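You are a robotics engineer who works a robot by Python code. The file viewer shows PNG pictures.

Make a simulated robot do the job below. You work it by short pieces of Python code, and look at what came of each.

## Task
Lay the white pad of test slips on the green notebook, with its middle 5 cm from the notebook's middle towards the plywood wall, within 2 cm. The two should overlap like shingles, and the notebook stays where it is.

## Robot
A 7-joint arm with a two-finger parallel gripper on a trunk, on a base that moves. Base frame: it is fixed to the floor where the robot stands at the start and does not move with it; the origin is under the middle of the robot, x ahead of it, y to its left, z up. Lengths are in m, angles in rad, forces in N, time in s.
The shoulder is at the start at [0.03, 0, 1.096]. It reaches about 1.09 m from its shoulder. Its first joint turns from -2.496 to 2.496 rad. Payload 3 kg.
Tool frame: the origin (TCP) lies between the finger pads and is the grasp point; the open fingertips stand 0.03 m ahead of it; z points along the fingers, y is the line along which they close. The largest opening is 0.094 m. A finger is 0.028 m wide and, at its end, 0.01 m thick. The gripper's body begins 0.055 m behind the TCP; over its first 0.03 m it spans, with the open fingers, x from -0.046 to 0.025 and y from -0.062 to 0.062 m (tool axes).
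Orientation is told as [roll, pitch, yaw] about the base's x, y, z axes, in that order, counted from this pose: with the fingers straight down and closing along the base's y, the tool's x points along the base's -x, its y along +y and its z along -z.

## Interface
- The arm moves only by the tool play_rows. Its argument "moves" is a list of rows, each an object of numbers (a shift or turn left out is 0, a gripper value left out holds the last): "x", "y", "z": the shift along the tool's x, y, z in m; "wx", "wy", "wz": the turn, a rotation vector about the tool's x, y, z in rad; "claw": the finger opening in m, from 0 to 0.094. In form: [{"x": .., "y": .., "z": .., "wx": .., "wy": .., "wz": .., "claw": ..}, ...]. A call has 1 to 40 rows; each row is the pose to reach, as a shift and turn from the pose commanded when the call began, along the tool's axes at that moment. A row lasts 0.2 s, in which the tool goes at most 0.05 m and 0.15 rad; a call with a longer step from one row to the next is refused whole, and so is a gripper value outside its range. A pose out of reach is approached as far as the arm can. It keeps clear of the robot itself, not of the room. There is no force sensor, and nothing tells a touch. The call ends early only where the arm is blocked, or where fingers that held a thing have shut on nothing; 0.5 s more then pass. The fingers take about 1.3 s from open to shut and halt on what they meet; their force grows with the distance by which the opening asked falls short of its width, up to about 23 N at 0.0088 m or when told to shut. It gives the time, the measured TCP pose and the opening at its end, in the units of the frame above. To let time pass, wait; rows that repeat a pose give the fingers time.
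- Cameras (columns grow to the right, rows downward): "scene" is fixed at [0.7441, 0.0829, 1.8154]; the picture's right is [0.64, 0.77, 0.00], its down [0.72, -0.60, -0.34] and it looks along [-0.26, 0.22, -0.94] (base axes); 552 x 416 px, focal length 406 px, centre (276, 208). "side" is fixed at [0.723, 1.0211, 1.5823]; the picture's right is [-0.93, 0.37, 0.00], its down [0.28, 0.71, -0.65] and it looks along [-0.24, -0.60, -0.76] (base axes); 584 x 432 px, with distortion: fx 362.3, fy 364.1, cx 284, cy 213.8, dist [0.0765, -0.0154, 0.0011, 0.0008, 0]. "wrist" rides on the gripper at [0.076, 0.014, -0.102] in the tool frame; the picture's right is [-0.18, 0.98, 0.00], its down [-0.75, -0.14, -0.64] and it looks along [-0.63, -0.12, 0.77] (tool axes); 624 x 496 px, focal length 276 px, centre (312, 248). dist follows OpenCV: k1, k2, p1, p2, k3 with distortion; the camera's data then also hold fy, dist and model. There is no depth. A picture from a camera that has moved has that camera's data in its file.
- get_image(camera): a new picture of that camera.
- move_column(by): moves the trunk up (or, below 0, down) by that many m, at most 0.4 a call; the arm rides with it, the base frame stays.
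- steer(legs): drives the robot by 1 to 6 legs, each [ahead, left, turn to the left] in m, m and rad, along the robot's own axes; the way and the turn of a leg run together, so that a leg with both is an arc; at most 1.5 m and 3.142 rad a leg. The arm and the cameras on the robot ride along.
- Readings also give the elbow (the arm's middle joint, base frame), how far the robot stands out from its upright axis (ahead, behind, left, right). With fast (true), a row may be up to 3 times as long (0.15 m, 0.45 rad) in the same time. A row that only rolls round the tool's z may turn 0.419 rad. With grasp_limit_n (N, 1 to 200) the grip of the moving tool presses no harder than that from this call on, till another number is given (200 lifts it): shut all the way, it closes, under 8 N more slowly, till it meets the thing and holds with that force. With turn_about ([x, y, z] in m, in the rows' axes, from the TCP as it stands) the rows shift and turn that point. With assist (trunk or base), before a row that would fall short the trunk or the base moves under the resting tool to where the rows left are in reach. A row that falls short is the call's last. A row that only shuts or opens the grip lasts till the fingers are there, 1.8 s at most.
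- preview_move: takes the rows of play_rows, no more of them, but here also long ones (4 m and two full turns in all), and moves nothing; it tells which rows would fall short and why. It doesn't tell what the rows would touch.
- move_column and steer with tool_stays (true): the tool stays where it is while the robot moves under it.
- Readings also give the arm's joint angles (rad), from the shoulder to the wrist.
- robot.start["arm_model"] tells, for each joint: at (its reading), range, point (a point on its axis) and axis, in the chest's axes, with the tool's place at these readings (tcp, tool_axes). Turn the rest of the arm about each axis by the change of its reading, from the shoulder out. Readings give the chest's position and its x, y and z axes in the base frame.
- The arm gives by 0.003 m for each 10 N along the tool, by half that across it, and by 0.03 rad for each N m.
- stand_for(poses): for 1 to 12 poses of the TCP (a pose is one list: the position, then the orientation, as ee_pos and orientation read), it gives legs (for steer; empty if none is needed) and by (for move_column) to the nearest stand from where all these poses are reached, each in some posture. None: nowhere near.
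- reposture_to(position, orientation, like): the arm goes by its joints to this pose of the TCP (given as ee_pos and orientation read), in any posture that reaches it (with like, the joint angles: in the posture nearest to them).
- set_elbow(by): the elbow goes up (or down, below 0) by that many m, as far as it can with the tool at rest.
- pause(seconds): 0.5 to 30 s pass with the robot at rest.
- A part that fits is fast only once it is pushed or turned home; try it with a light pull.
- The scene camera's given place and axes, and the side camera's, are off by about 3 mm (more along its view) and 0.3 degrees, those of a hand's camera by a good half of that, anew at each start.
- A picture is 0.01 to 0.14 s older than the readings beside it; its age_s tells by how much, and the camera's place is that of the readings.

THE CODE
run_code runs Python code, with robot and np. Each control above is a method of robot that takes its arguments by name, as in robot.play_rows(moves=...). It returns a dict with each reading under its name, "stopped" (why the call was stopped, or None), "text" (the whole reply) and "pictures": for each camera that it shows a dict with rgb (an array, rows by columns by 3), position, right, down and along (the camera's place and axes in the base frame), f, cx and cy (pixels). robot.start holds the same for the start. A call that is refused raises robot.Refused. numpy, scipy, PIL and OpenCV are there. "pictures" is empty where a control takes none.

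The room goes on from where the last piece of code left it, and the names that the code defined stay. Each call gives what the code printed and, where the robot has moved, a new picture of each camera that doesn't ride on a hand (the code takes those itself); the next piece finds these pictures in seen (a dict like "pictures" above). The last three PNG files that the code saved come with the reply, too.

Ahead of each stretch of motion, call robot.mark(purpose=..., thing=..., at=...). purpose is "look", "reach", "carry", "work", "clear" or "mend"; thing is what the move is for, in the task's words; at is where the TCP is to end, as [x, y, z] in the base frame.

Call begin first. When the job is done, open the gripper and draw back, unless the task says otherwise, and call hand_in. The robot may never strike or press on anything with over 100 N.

Request:
begin()

```text
The code runs in /workdir/runs/start0.
time: 0.0
ee_pos: [0.3458, 0.4513, 1.0353]
orientation: [0.0, 0.002, -0.001]
finger_gap: 0.0941
joint angles: [-1.045, 0.271, 0.093, 0.375, -0.171, 0.274, 1.028]
elbow: [0.2679, 0.3187, 1.443]
trunk travel left (down, up): [-0.187, 0.203]
robot x, y, heading: [0.0004, 0.0003, -0.002]
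stands out: [0.409, 0.265, 0.517, 0.235]
chest position: [0.0009, 0.0054, 1.1795]
chest axes: [[1.0, 0.0, -0.0016], [0.0, 1.0, -0.0036], [0.0016, 0.0036, 1.0]]
at 0 s; pictures: scene, side
```

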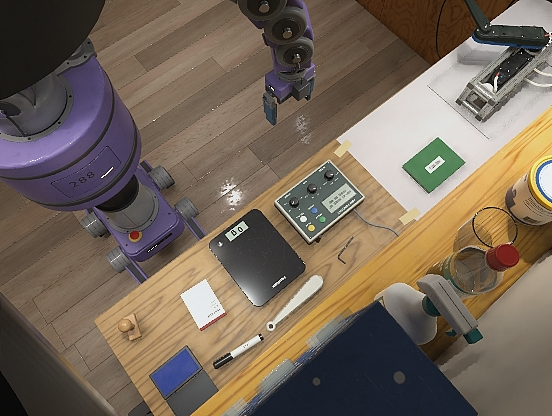

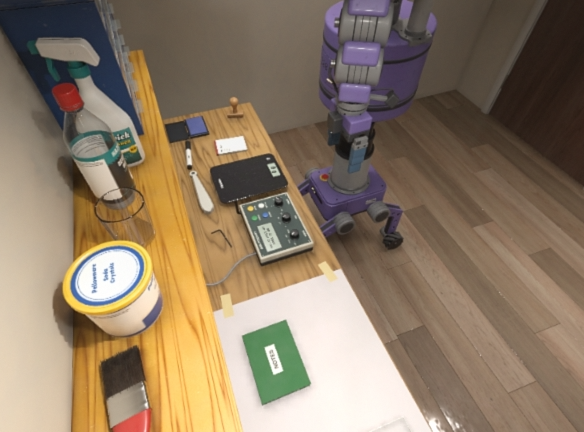

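```python
import numpy as np, cv2
from PIL import Image
S=robot.start
print(S.keys())
for k,v in S.items():
    if k not in('pictures',): print(k,v)
for n,p in S['pictures'].items():
    print(n,{k:v for k,v in p.items() if k!='rgb'})
def up(p,name,box=None,s=2):
    im=Image.fromarray(p['rgb'] if isinstance(p,dict) else p)
    if box: im=im.crop(box)
    im=im.resize((int(im.width*s),int(im.height*s)),Image.BICUBIC); im.save(name)
up(S['pictures']['scene'],'scene.png',s=2.5)
up(S['pictures']['side'],'side.png',s=2.5)
w=robot.get_image(camera='wrist')
print(w.keys())
up(w['pictures']['wrist'],'wrist.png',s=2)
```

```text
dict_keys(['stopped', 'text', 'time', 'ee_pos', 'orientation', 'finger_gap', 'joint angles', 'elbow', 'trunk travel left (down, up)', 'robot x, y, heading', 'stands out', 'chest position', 'chest axes', 'pictures', 'arm_model'])
stopped None
text time: 0.0
ee_pos: [0.3458, 0.4513, 1.0353]
orientation: [0.0, 0.002, -0.001]
finger_gap: 0.0941
joint angles: [-1.045, 0.271, 0.093, 0.375, -0.171, 0.274, 1.028]
elbow: [0.2679, 0.3187, 1.443]
trunk travel left (down, up): [-0.187, 0.203]
robot x, y, heading: [0.0004, 0.0003, -0.002]
stands out: [0.409, 0.265, 0.517, 0.235]
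chest position: [0.0009, 0.0054, 1.1795]
chest axes: [[1.0, 0.0, -0.0016], [0.0, 1.0, -0.0036], [0.0016, 0.0036, 1.0]]
time 0.0
ee_pos [0.3458, 0.4513, 1.0353]
orientation [0.0, 0.002, -0.001]
finger_gap 0.0941
joint angles [-1.045, 0.271, 0.093, 0.375, -0.171, 0.274, 1.028]
elbow [0.2679, 0.3187, 1.443]
trunk travel left (down, up) [-0.187, 0.203]
robot x, y, heading [0.0004, 0.0003, -0.002]
stands out [0.409, 0.265, 0.517, 0.235]
chest position [0.0009, 0.0054, 1.1795]
chest axes [[1.0, 0.0, -0.0016], [0.0, 1.0, -0.0036], [0.0016, 0.0036, 1.0]]
arm_model {'at': [-1.04632, 0.27088, 0.0918, 0.37559, -0.17052, 0.27419, 1.02852], 'range': [[-2.46091, 2.46091], [-0.41888, 0.64577], [-0.62832, 0.62832], [-0.29671, 0.64577], [-2.86234, 2.86234], [-0.68068, 0.68068], [-3.00197, 3.00197]], 'point': [[0.0282, -0.004, -0.0841], [0.0546, 0.0415, 0.1252], [0.1093, 0.1235, 0.2192], [0.2637, 0.3135, 0.266], [0.2896, 0.3566, 0.2199], [0.3409, 0.4422, 0.0554], [0.341, 0.4426, -0.0046]], 'axis': [[0.0016, 0.0036, -1.0], [-2.5967, 1.5023, 0.0011], [0.6912, 1.1958, -1.4465], [-3.1394, 2.4266, 0.5059], [0.3799, 0.6322, -0.6753], [-2.5697, 1.5482, 0.0039], [0.0024, 0.0065, -1.0]], 'slides': [False, False, False, False, False, False, False], 'tcp': [0.3414, 0.4435, -0.1396], 'tool_axes': [[-1.0, 0.0001, -0.0024], [0.0, 1.0, 0.0065], [0.0024, 0.0065, -1.0]]}
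scene {'position': array([0.7441, 0.0829, 1.8154]), 'right': array([0.6412, 0.7673, 0.    ]), 'down': array([ 0.7203, -0.6019, -0.3448]), 'along': array([-0.2646,  0.2211, -0.9387]), 'f': 406.3, 'cx': 276.0, 'cy': 208.0, 'age_s': 0.11}
wrist {'position': array([0.2691, 0.4635, 1.1376]), 'right': array([ 0.1847,  0.9828, -0.0013]), 'down': array([ 0.7542, -0.1408,  0.6413]), 'along': array([ 0.6301, -0.1194, -0.7673]), 'f': 276.4, 'cx': 312.0, 'cy': 248.0, 'age_s': 0.101}
side {'position': array([0.723 , 1.0211, 1.5823]), 'right': array([-0.9308,  0.3655,  0.    ]), 'down': array([ 0.2791,  0.7107, -0.6457]), 'along': array([-0.236 , -0.601 , -0.7636]), 'f': 362.3, 'cx': 284.0, 'cy': 213.8, 'fy': 364.1, 'dist': array([ 0.0765, -0.0154,  0.0011,  0.0008,  0.    ]), 'model': 'radial', 'age_s': 0.111}
dict_keys(['stopped', 'text', 'taken', 'pictures'])
at 0 s; pictures: scene.png, side.png, wrist.png
```

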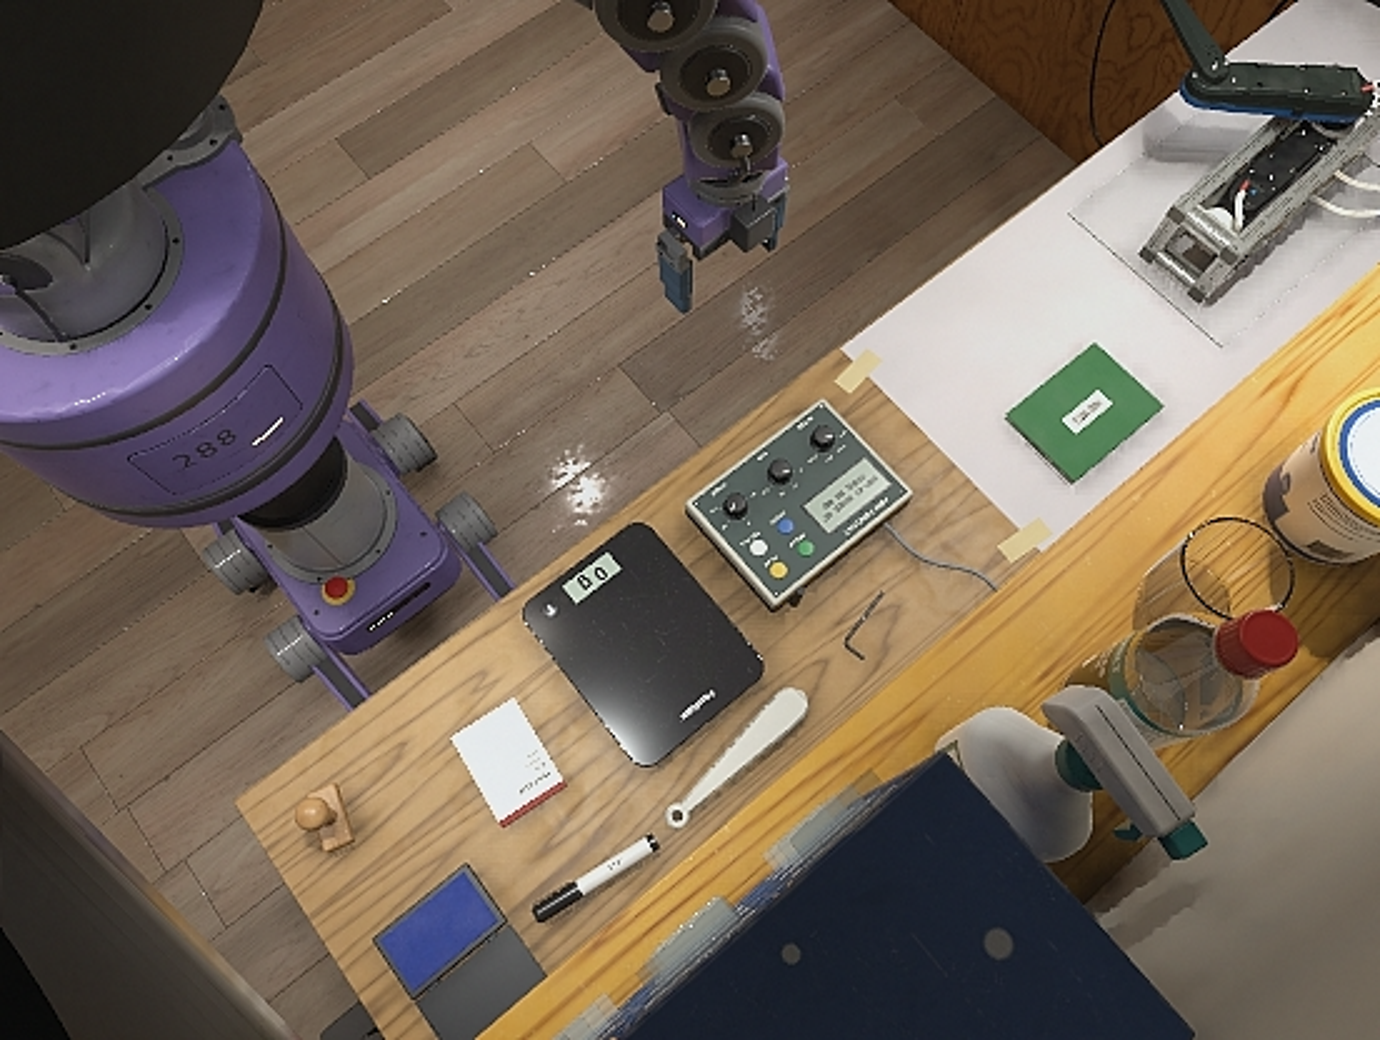

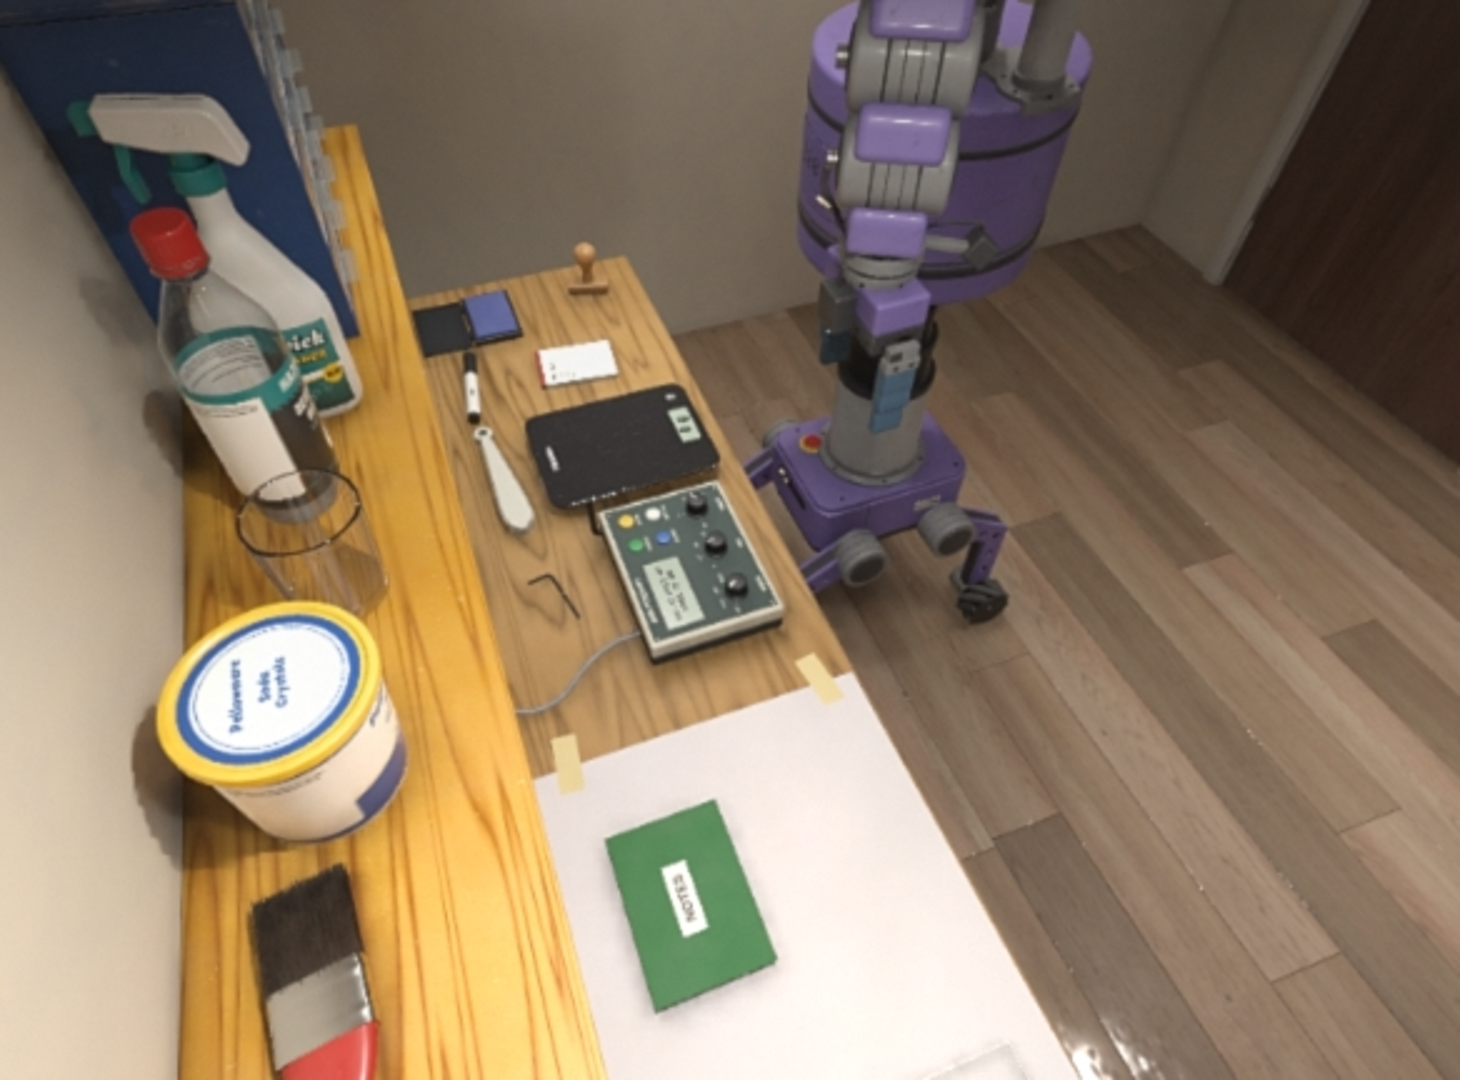

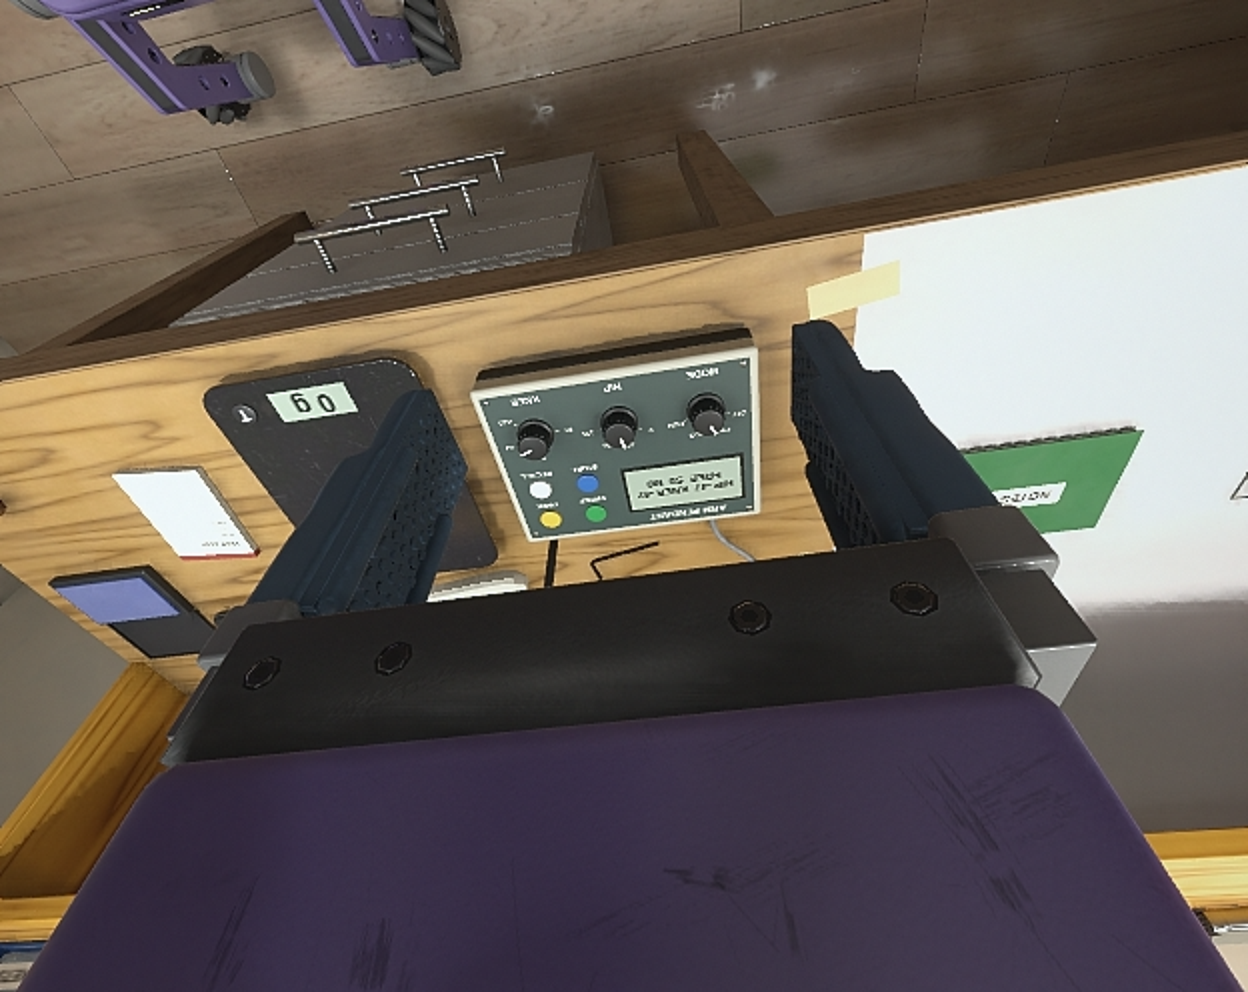

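```python
P0={'scene':S['pictures']['scene'],'side':S['pictures']['side'],'wrist':w['pictures']['wrist']}
def crop(p,box,s):
    im=Image.fromarray(p['rgb']).crop(box); return im.resize((im.width*s,im.height*s),Image.BICUBIC)
def mont(ims,name):
    W=sum(i.width for i in ims);H=max(i.height for i in ims)
    o=Image.new('RGB',(W,H));x=0
    for i in ims:o.paste(i,(x,0));x+=i.width
    o.save(name)
mont([crop(P0['scene'],(170,270,240,340),8),crop(P0['side'],(200,115,260,175),8),crop(P0['wrist'],(50,220,140,290),8)],'a.png')
mont([crop(P0['scene'],(395,128,475,208),8),crop(P0['side'],(230,310,325,415),8)],'b.png')
mont([crop(P0['scene'],(330,0,552,140),6)],'c.png')
```

```text
at 0 s; pictures: a.png, b.png, c.png
```

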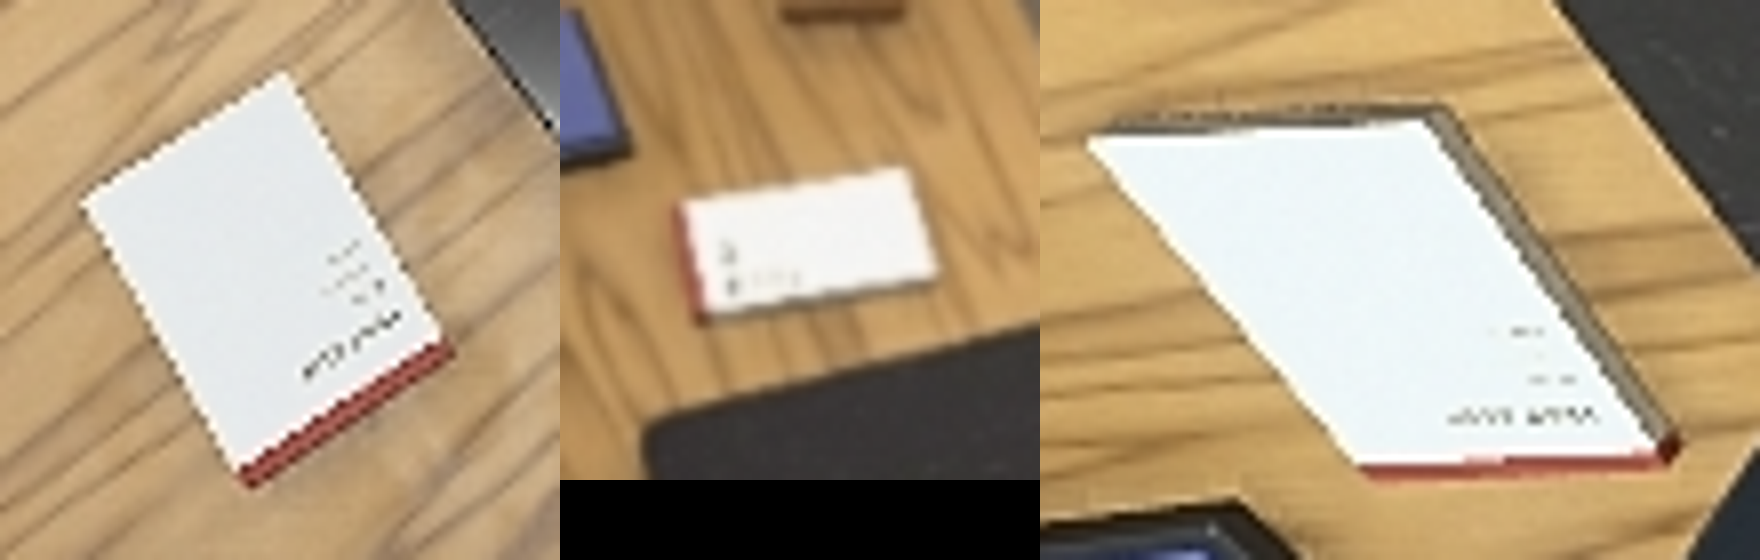

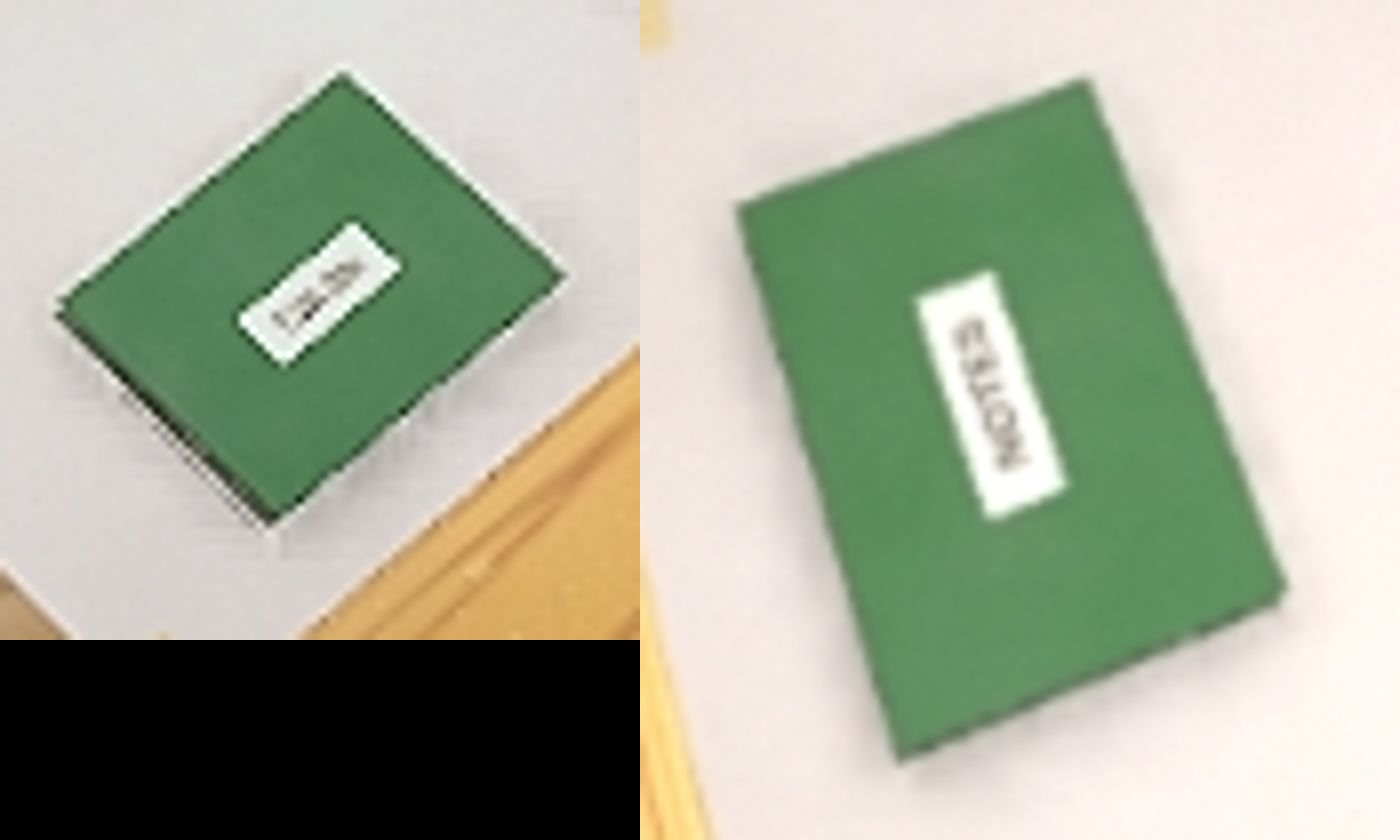

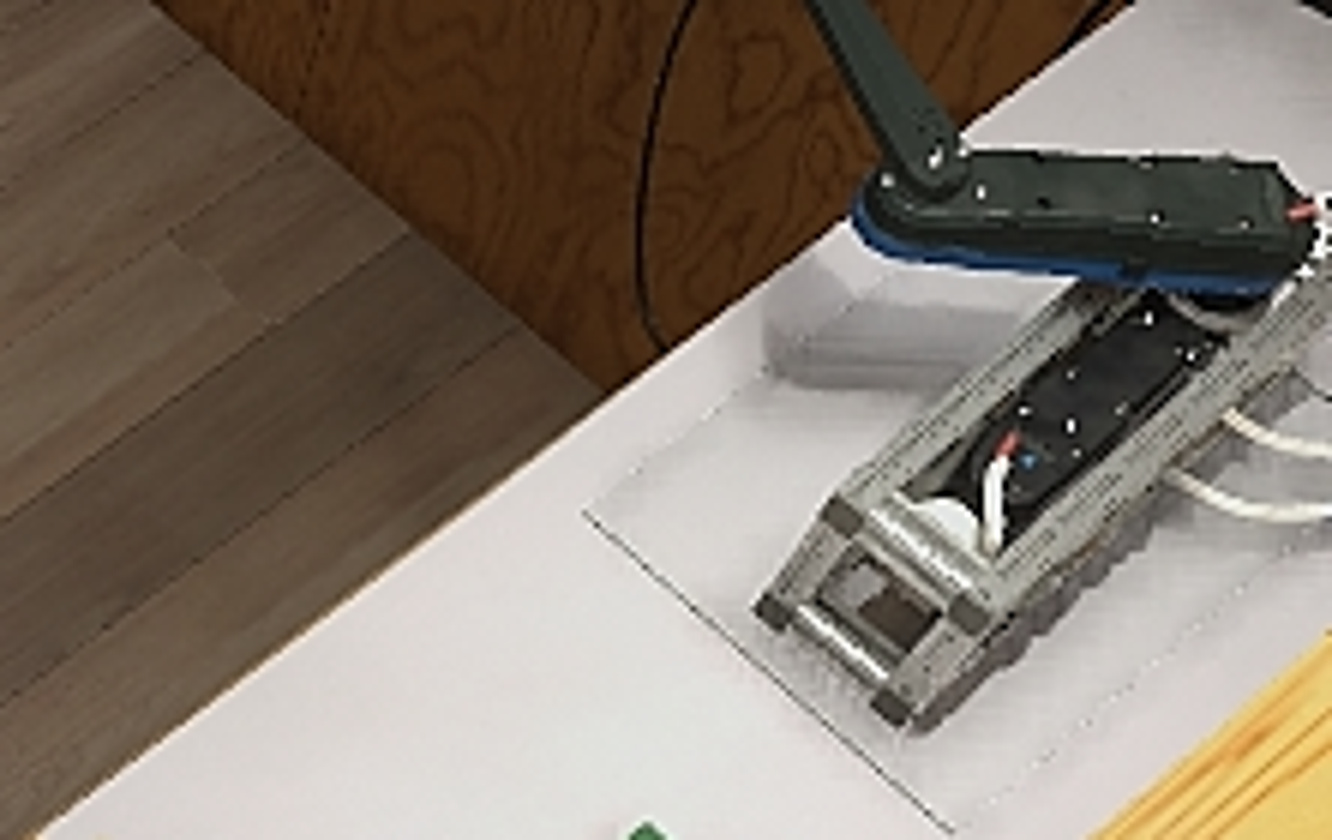

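```python
np.set_printoptions(precision=4,suppress=True)
def ray(p,u,v):
    if 'dist' in p:
        K=np.array([[p['f'],0,p['cx']],[0,p['fy'],p['cy']],[0,0,1.]])
        x,y=cv2.undistortPoints(np.array([[[u,v]]],float),K,np.array(p['dist']))[0,0]
    else: x,y=(u-p['cx'])/p['f'],(v-p['cy'])/p['f']
    d=np.array(p['along'])+x*np.array(p['right'])+y*np.array(p['down'])
    return np.array(p['position']),d/np.linalg.norm(d)
def proj(p,X):
    X=np.atleast_2d(X)-p['position']
    c=np.stack([X@p['right'],X@p['down'],X@p['along']],1)
    K=np.array([[p['f'],0,p['cx']],[0,p.get('fy',p['f']),p['cy']],[0,0,1.]])
    return cv2.projectPoints(c,np.zeros(3),np.zeros(3),K,np.array(p.get('dist',np.zeros(5))))[0][:,0]
def onz(p,u,v,z):
    o,d=ray(p,u,v);return o+d*(z-o[2])/d[2]
def tri(obs):
    A=np.zeros((3,3));b=np.zeros(3);R=[]
    for p,u,v in obs:
        o,d=ray(p,u,v);M=np.eye(3)-np.outer(d,d);A+=M;b+=M@o;R.append((M,o))
    X=np.linalg.solve(A,b);return X,np.array([np.linalg.norm(M@(X-o)) for M,o in R])
sc,sd,wr=P0['scene'],P0['side'],P0['wrist']
f=lambda x0,y0,X,Y,ox=0:(x0+(X-ox)/8,y0+Y/8)
# pad corners: near-right(-y), near-left, far-left, far-right
pad_sc=[f(170,270,*q) for q in[(80,204),(282,69),(456,352),(248,492)]]
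pad_sd=[f(200,115,*q,560) for q in[(905,167),(940,275),(696,315),(673,202)]]
pad_wr=[f(50,220,*q,1040) for q in[(1087,141),(1424,121),(1672,467),(1370,481)]]
for a,b,c in zip(pad_sc,pad_sd,pad_wr):
    print('pad',tri([(sc,*a),(sd,*b),(wr,*c)]),tri([(sc,*a),(sd,*b)])[0],tri([(sc,*a),(wr,*c)])[0])
nb_sc=[f(395,128,*q) for q in[(59,303),(343,70),(568,274),(277,516)]]
nb_sd=[f(230,310,*q,640) for q in[(1088,75),(1290,587),(897,757),(736,206)]]
for a,b in zip(nb_sc,nb_sd): print('nb',tri([(sc,*a),(sd,*b)]))
print('nb near-left with wrist',tri([(sc,*nb_sc[1]),(sd,*nb_sd[1]),(wr,1143/2,431/2)]))
print('paper corner',tri([(sc,841/2.5,347/2.5),(sd,853/2.5,673/2.5),(wr,864/2,234/2)]))
print('bench corner',tri([(sc,236/2.5,801/2.5),(sd,625/2.5,257/2.5)]))
print('allen',tri([(sc,883/2.5,593/2.5),(sd,578/2.5,617/2.5),(wr,657/2,544/2)]))
print('pendant',tri([(sc,823/2.5,401/2.5),(sd,783/2.5,609/2.5),(wr,757/2,349/2)]))
print('knob',tri([(sc,823/2.5,437/2.5),(sd,737/2.5,582/2.5),(wr,710/2,423/2)]))
print('red cap',tri([(sc,1265/2.5,642/2.5),(sd,162/2.5,228/2.5)]))
print('stamp',tri([(sc,312/2.5,815/2.5),(sd,585/2.5,254/2.5)]))
print('wall foot',onz(sc,330+150/6,0,0),onz(sc,330+606/6,390/6,0))
```

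```text
pad (array([ 0.4728, -0.0121,  0.7682]), array([0.0025, 0.0018, 0.0038])) [ 0.4748 -0.0099  0.7694] [ 0.4719 -0.0116  0.7693]
pad (array([0.4804, 0.0628, 0.7685]), array([0.0022, 0.0026, 0.0041])) [0.4819 0.0649 0.7686] [0.4792 0.0633 0.7708]
pad (array([0.5854, 0.0508, 0.768 ]), array([0.0036, 0.0017, 0.0049])) [0.5875 0.054  0.7698] [0.5843 0.0512 0.7693]
pad (array([ 0.5765, -0.024 ,  0.7685]), array([0.0042, 0.0008, 0.0047])) [ 0.5789 -0.0207  0.7711] [ 0.576  -0.0237  0.7687]
nb (array([0.5845, 0.6851, 0.7737]), array([0.0017, 0.0017]))
nb (array([0.5859, 0.8316, 0.7752]), array([0.0022, 0.0022]))
nb (array([0.6933, 0.8311, 0.7758]), array([0.0021, 0.0021]))
nb (array([0.6905, 0.6841, 0.7737]), array([0.0023, 0.0023]))
nb near-left with wrist (array([0.5851, 0.8304, 0.7674]), array([0.0061, 0.0018, 0.0052]))
paper corner (array([0.3953, 0.6026, 0.7572]), array([0.0061, 0.0019, 0.006 ]))
bench corner (array([ 0.3843, -0.2117,  0.7588]), array([0.0002, 0.0002]))
allen (array([0.6453, 0.4309, 0.7616]), array([0.0057, 0.0025, 0.0064]))
pendant (array([0.4437, 0.5243, 0.7942]), array([0.0039, 0.0013, 0.0043]))
knob (array([0.4818, 0.487 , 0.8145]), array([0.0033, 0.0016, 0.0038]))
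red cap (array([0.8496, 0.4126, 1.2617]), array([0.001, 0.001]))
stamp (array([ 0.4627, -0.146 ,  0.8217]), array([0.0001, 0.0001]))
wall foot [-0.4675  1.6988  0.    ] [0.1366 1.6947 0.    ]
at 0 s; pictures: none, as the robot has not moved
```

```python
def plane(p,a,b):
    o,d1=ray(p,*a);_,d2=ray(p,*b);n=np.cross(d1,d2);n/=np.linalg.norm(n);return n,n@o
n1,c1=plane(sc,(1380/2.5,263/2.5),(480/2.5,1040/2.5))
for q in[(357,125),(520,715),(607,1080)]:
    o,d=ray(sd,q[0]/2.5,q[1]/2.5);print('shelf edge',o+d*(c1-n1@o)/(n1@d))
from scipy.spatial.transform import Rotation as Ro, Slerp
R0=np.diag([-1.,1,-1])
def Rof(o): return Ro.from_euler('xyz',o).as_matrix()@R0
def rows_from(p0,o0,poses):
    Ra=Rof(o0);out=[]
    for q in poses:
        p,o=q[0],q[1]
        s=Ra.T@(np.array(p)-p0);wv=Ro.from_matrix(Ra.T@Rof(o)).as_rotvec()
        r=dict(zip(['x','y','z','wx','wy','wz'],map(float,np.r_[s,wv])))
        if len(q)>2 and q[2] is not None:r['claw']=float(q[2])
        out.append(r)
    return out
pick=[[0.529,0.019,0.79,0,0,-0.11],[0.529,0.019,0.92,0,0,-0.11]]
place=[[0.638,0.808,0.80,0,0,0],[0.638,0.808,0.92,0,0,0]]
print(robot.stand_for(poses=pick))
print(robot.stand_for(poses=place))
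print(robot.stand_for(poses=pick+place))
print(robot.preview_move(moves=rows_from(np.array(S['ee_pos']),S['orientation'],[(q[:3],q[3:]) for q in pick[::-1]+pick[1:]+place[::-1]])))
```

```text
shelf edge [ 0.7175 -0.4699  0.9038]
shelf edge [0.7313 0.6815 1.0192]
shelf edge [0.7356 0.9264 1.1061]
{'stopped': None, 'text': 'legs: []\nby: 0.0', 'legs': [], 'by': 0.0, 'pictures': {}}
{'stopped': None, 'text': 'legs: [[0.075, 0.375, 0.0]]\nby: 0.0', 'legs': [[0.075, 0.375, 0.0]], 'by': 0.0, 'pictures': {}}
{'stopped': None, 'text': 'legs: [[0.075, 0.375, 0.0]]\nby: 0.0', 'legs': [[0.075, 0.375, 0.0]], 'by': 0.0, 'pictures': {}}
{'stopped': None, 'text': "would fall short: row 4, 5 (row 4: the arm can't take that pose from this posture; short by 0.341 m and 0.035 rad; no clear posture reaches the last pose from here; it does with the base 0.212 m ahead and 0.212 to the left and the trunk moved by -0.15; with assist the robot looks for a place from which the rows are in reach)", 'would fall short': "row 4, 5 (row 4: the arm can't take that pose from this posture; short by 0.341 m and 0.035 rad; no clear posture reaches the last pose from here; it does with the base 0.212 m ahead and 0.212 to the left and the trunk moved by -0.15; with assist the robot looks for a place from which the rows are in reach)", 'pictures': {}}
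at 0 s; pictures: scene, side
```

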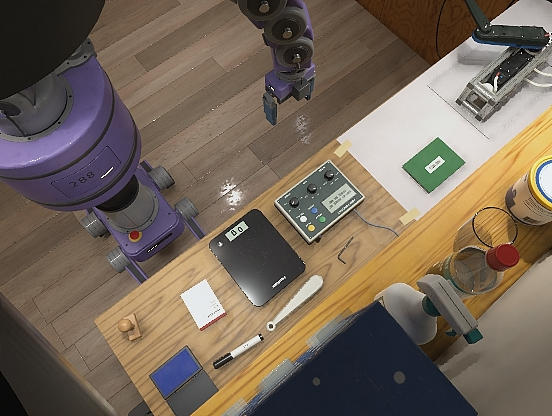

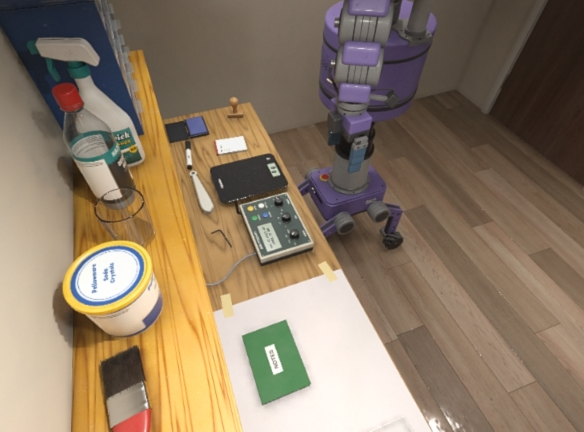

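```python
cmd={'p':np.array(S['ee_pos']),'o':np.array(S['orientation'])}
def line(p0,o0,p1,o1,step=0.045,claw=None,nmin=3,via=None):
    p0,p1,o0,o1=map(np.array,(p0,p1,o0,o1))
    t=np.linspace(0,1,400)[:,None]
    C=p0+(p1-p0)*t if via is None else (1-t)**2*p0+2*t*(1-t)*np.array(via)+t**2*p1
    L=np.r_[0,np.cumsum(np.linalg.norm(np.diff(C,axis=0),axis=1))]
    n=nmin
    while True:
        k=np.arange(n)+0.5;v=np.minimum(1,np.minimum(k,n-k)/2.5);s=np.cumsum(v)/v.sum()
        m=v.max()/v.sum()
        if m*L[-1]<=step and m*np.linalg.norm(o1-o0)<0.13:break
        n+=1
    return [(np.array([np.interp(a*L[-1],L,C[:,i]) for i in range(3)]),o0+(o1-o0)*a,claw) for a in s]
def go(poses,**kw):
    r=robot.play_rows(moves=rows_from(cmd['p'],cmd['o'],poses),**kw)
    cmd['p']=np.array(poses[-1][0]);cmd['o']=np.array(poses[-1][1])
    print(r['stopped']);print(r['text']);return r
tgt=[0.529,0.019,0.855];ori=[0,0,-0.11]
ps=line(cmd['p'],cmd['o'],tgt,ori,via=[0.51,0.06,0.98])
pv=robot.preview_move(moves=rows_from(cmd['p'],cmd['o'],ps+[([0.529,0.019,0.79],ori)]));print(len(ps),pv['text'])
```

```text
14 every row is in reach
at 0 s; pictures: scene, side
```

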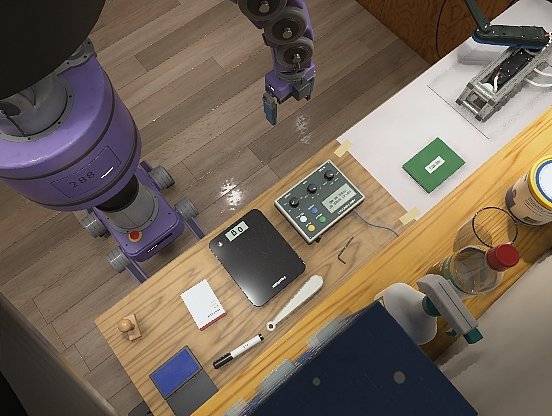

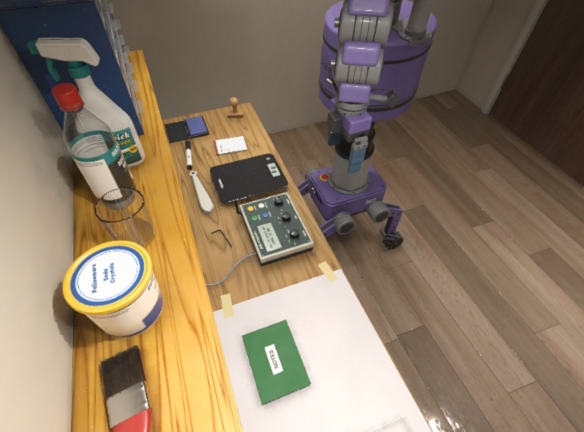

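```python
robot.mark(purpose='reach',thing='white pad of test slips',at=[0.529,0.019,0.792])
r1=go(ps)
w1=robot.get_image(camera='wrist')['pictures']['wrist']
print({k:v for k,v in w1.items() if k!='rgb'})
up(w1,'wrist.png',s=2)
```

```text
None
time: 4.0
ee_pos: [0.529, 0.0188, 0.8564]
orientation: [0.001, 0.001, -0.107]
finger_gap: 0.0941
joint angles: [-0.251, 0.368, 0.255, 0.415, -0.611, 0.129, 0.468]
elbow: [0.4548, -0.0131, 1.3084]
joints allow a turn about the tool's z of: [3.142, -3.491]
trunk travel left (down, up): [-0.187, 0.203]
robot x, y, heading: [0.0004, 0.0003, -0.002]
stands out: [0.588, 0.265, 0.247, 0.235]
chest position: [0.0032, 0.002, 1.1794]
chest axes: [[1.0, 0.0, -0.0028], [0.0, 1.0, -0.0007], [0.0028, 0.0007, 1.0]]
{'position': array([0.4535, 0.0405, 0.9596]), 'right': array([0.287 , 0.958 , 0.0027]), 'down': array([ 0.7357, -0.2224,  0.6398]), 'along': array([ 0.6135, -0.1816, -0.7686]), 'f': 276.4, 'cx': 312.0, 'cy': 248.0, 'age_s': 0.113}
at 4 s; pictures: scene, side, wrist.png
```

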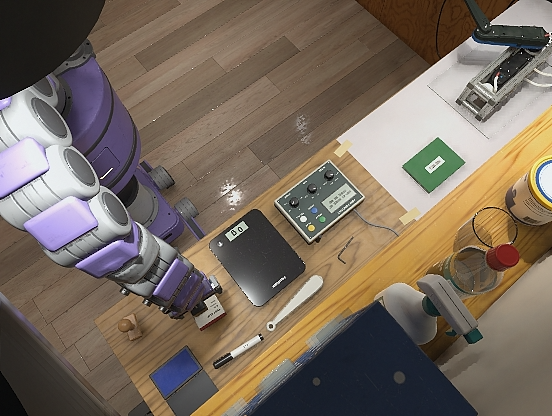

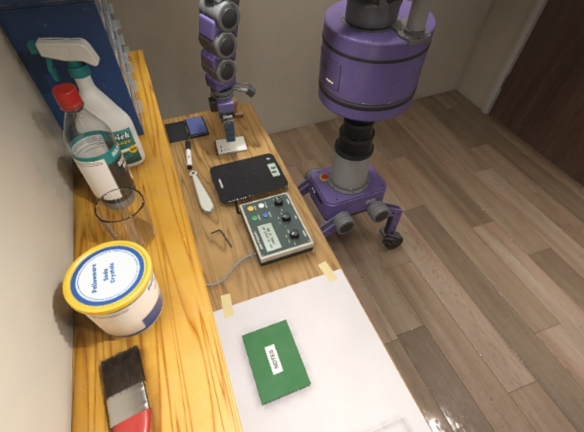

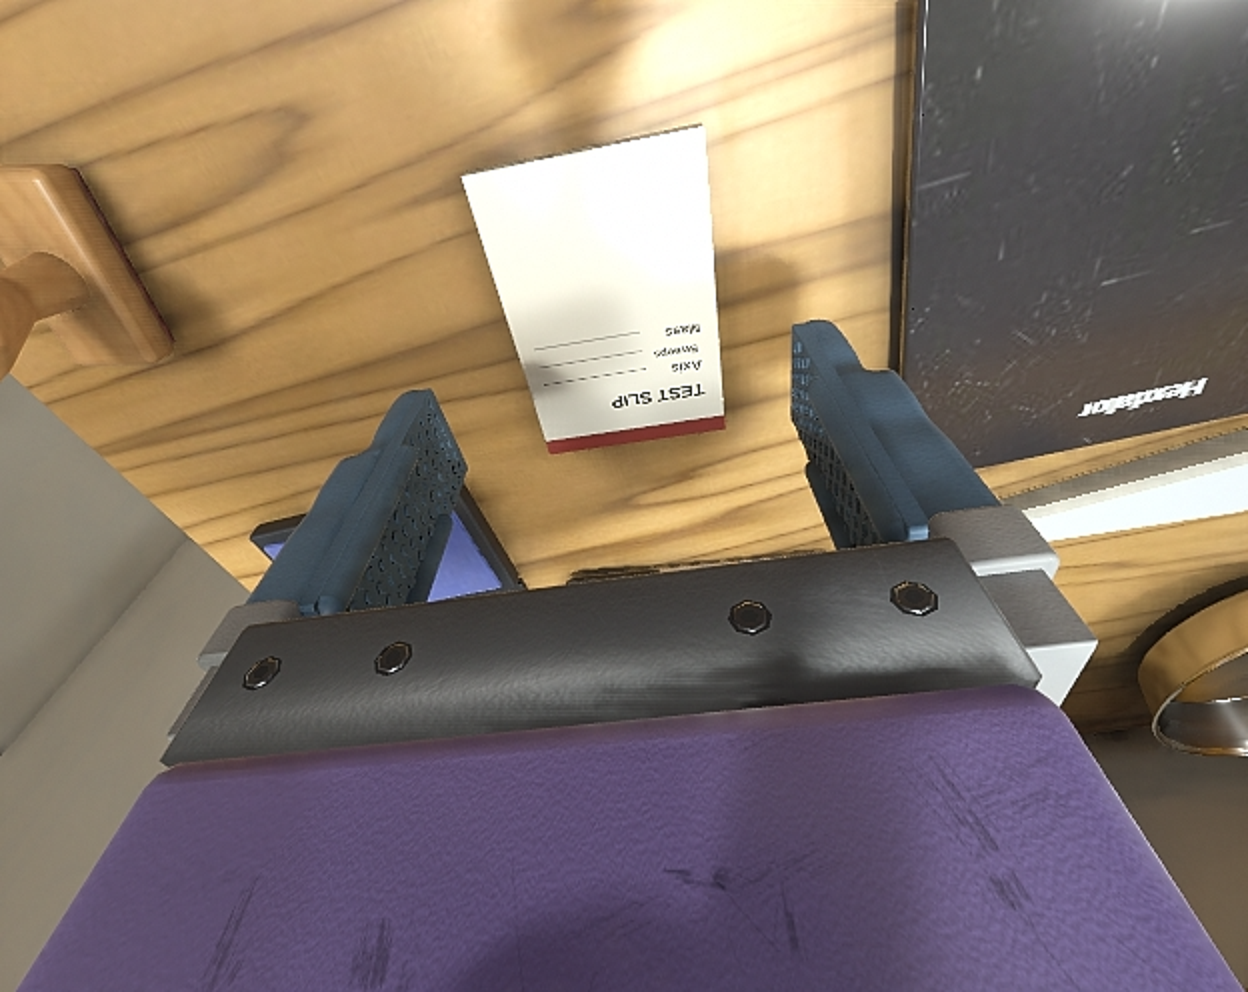

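```python
pad_w1=[(461/2,177/2),(703/2,127/2),(725/2,429/2),(550/2,454/2)]
for a,b,c,d in zip(pad_sc,pad_sd,pad_wr,pad_w1):
    print(tri([(wr,*c),(w1,*d)]),tri([(sd,*b),(w1,*d)]),onz(w1,*d,0.769))
# fingertips as a check of the hand camera
Rt=Rof(r1['orientation']);pt=np.array(r1['ee_pos'])
for y in(-.047,.047):
    for x in(.014,-.014): print('tip',x,y,proj(w1,pt+Rt@[x,y,0.03])*2)
# thickness from first wrist view
for top,bot in[((1424,121),(1447,103)),((1672,467),(1684,437))]:
    X=onz(wr,*f(50,220,*top,1040),0.769)
    for t in(0.006,0.008,0.010,0.012):
        print(t,(proj(wr,X-[0,0,t])[0]-[50,220])*8+[1040,0],bot)
mont([crop(w1,(180,180,260,260),8),crop(w1,(380,145,460,225),8)],'a.png')
mont([crop(wr,(470,200,590,280),10)],'b.png')
mont([crop(wr,(50,220,140,290),14)],'c.png')
```

```text
(array([ 0.4709, -0.0162,  0.7677]), array([0.0002, 0.0002])) (array([ 0.4723, -0.018 ,  0.7625]), array([0.0008, 0.0008])) [ 0.471  -0.0157  0.769 ]
(array([0.4796, 0.0571, 0.7673]), array([0.0002, 0.0002])) (array([0.4807, 0.0576, 0.7621]), array([0.0002, 0.0002])) [0.4796 0.057  0.769 ]
(array([0.5842, 0.0451, 0.7671]), array([0.0005, 0.0005])) (array([0.5867, 0.0455, 0.7633]), array([0.0006, 0.0006])) [0.5835 0.0451 0.769 ]
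(array([ 0.5741, -0.0279,  0.7686]), array([0.0006, 0.0006])) (array([ 0.5768, -0.029 ,  0.765 ]), array([0.0003, 0.0003])) [ 0.5745 -0.0278  0.769 ]
tip 0.014 -0.047 [[445.3556 389.4259]]
tip -0.014 -0.047 [[481.2214 470.6846]]
tip 0.014 0.047 [[800.5717 327.7368]]
tip -0.014 0.047 [[798.7624 421.6438]]
0.006 [1440.948   103.5975] (1447, 103)
0.008 [1446.5053   97.9457] (1447, 103)
0.01 [1452.0263   92.3308] (1447, 103)
0.012 [1457.5115   86.7523] (1447, 103)
0.006 [1684.7308  448.7469] (1684, 437)
0.008 [1688.8984  442.8096] (1684, 437)
0.01 [1693.0422  436.9063] (1684, 437)
0.012 [1697.1624  431.0366] (1684, 437)
at 4 s; pictures: a.png, b.png, c.png
```

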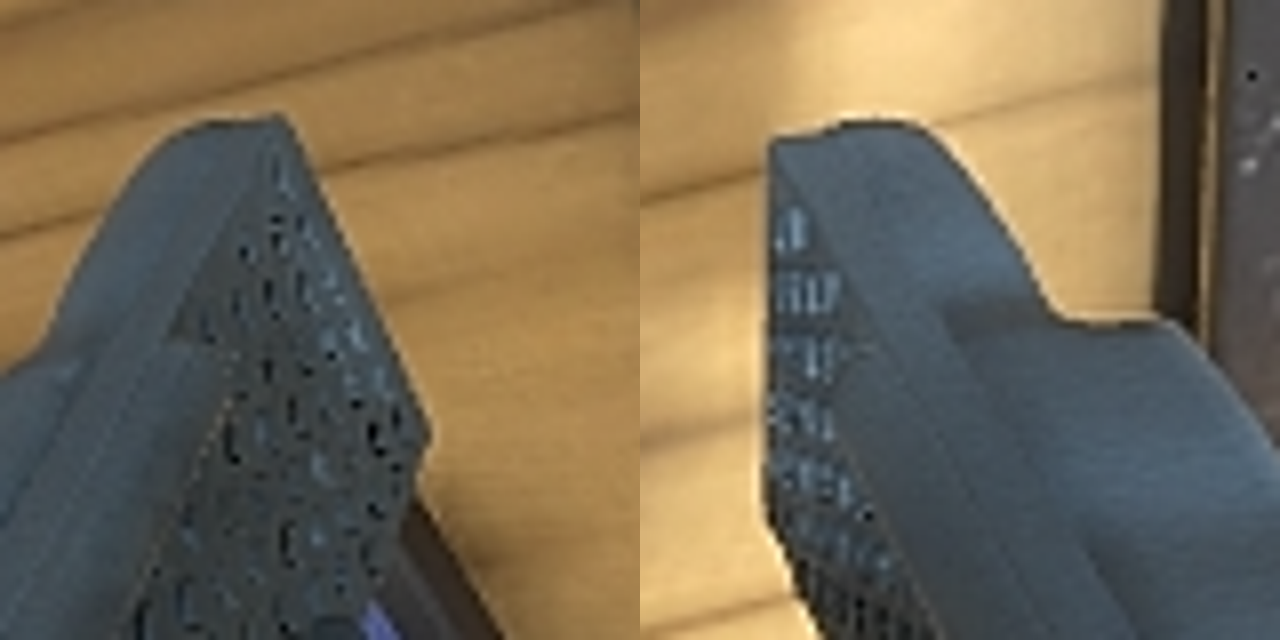

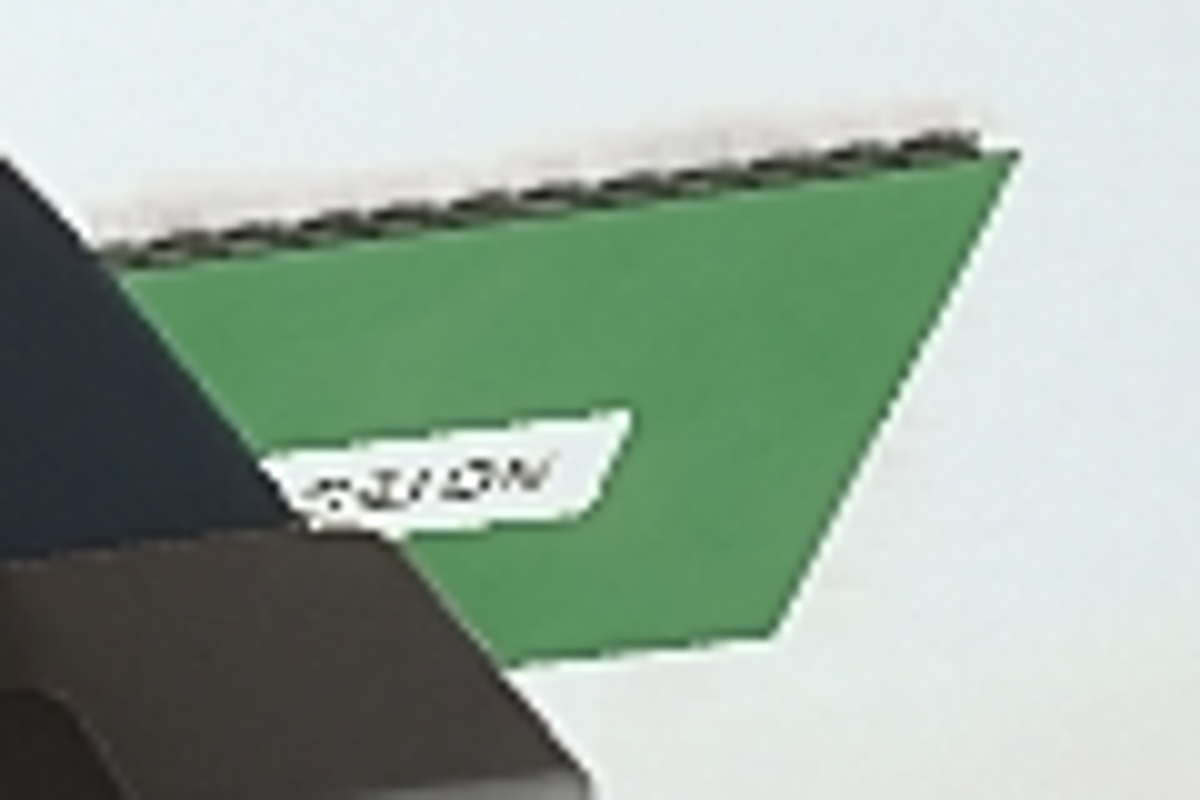

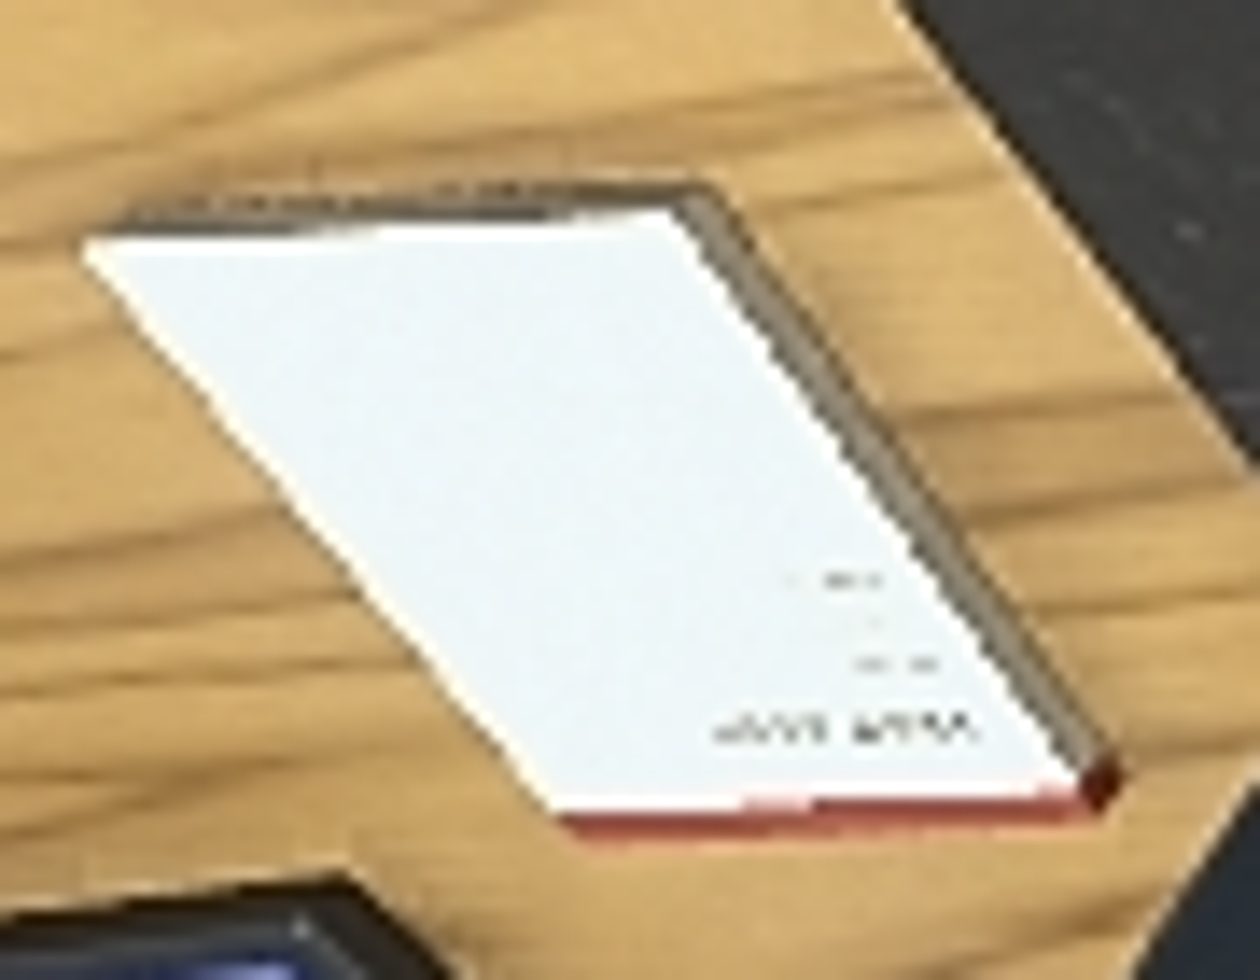

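```python
mont([crop(sc,(325,130,365,165),12),crop(sd,(310,255,350,290),12),crop(wr,(395,110,460,170),8)],'a.png')
mont([crop(sc,(390,200,430,235),12),crop(sd,(205,288,245,323),12),crop(sc,(255,85,320,135),10)],'b.png')
mont([crop(sd,(335,130,380,180),12),crop(seen['side'],(205,105,255,160),12)],'c.png')
sd1=seen['side'];sc1=seen['scene']
```

```text
at 4 s; pictures: a.png, b.png, c.png
```

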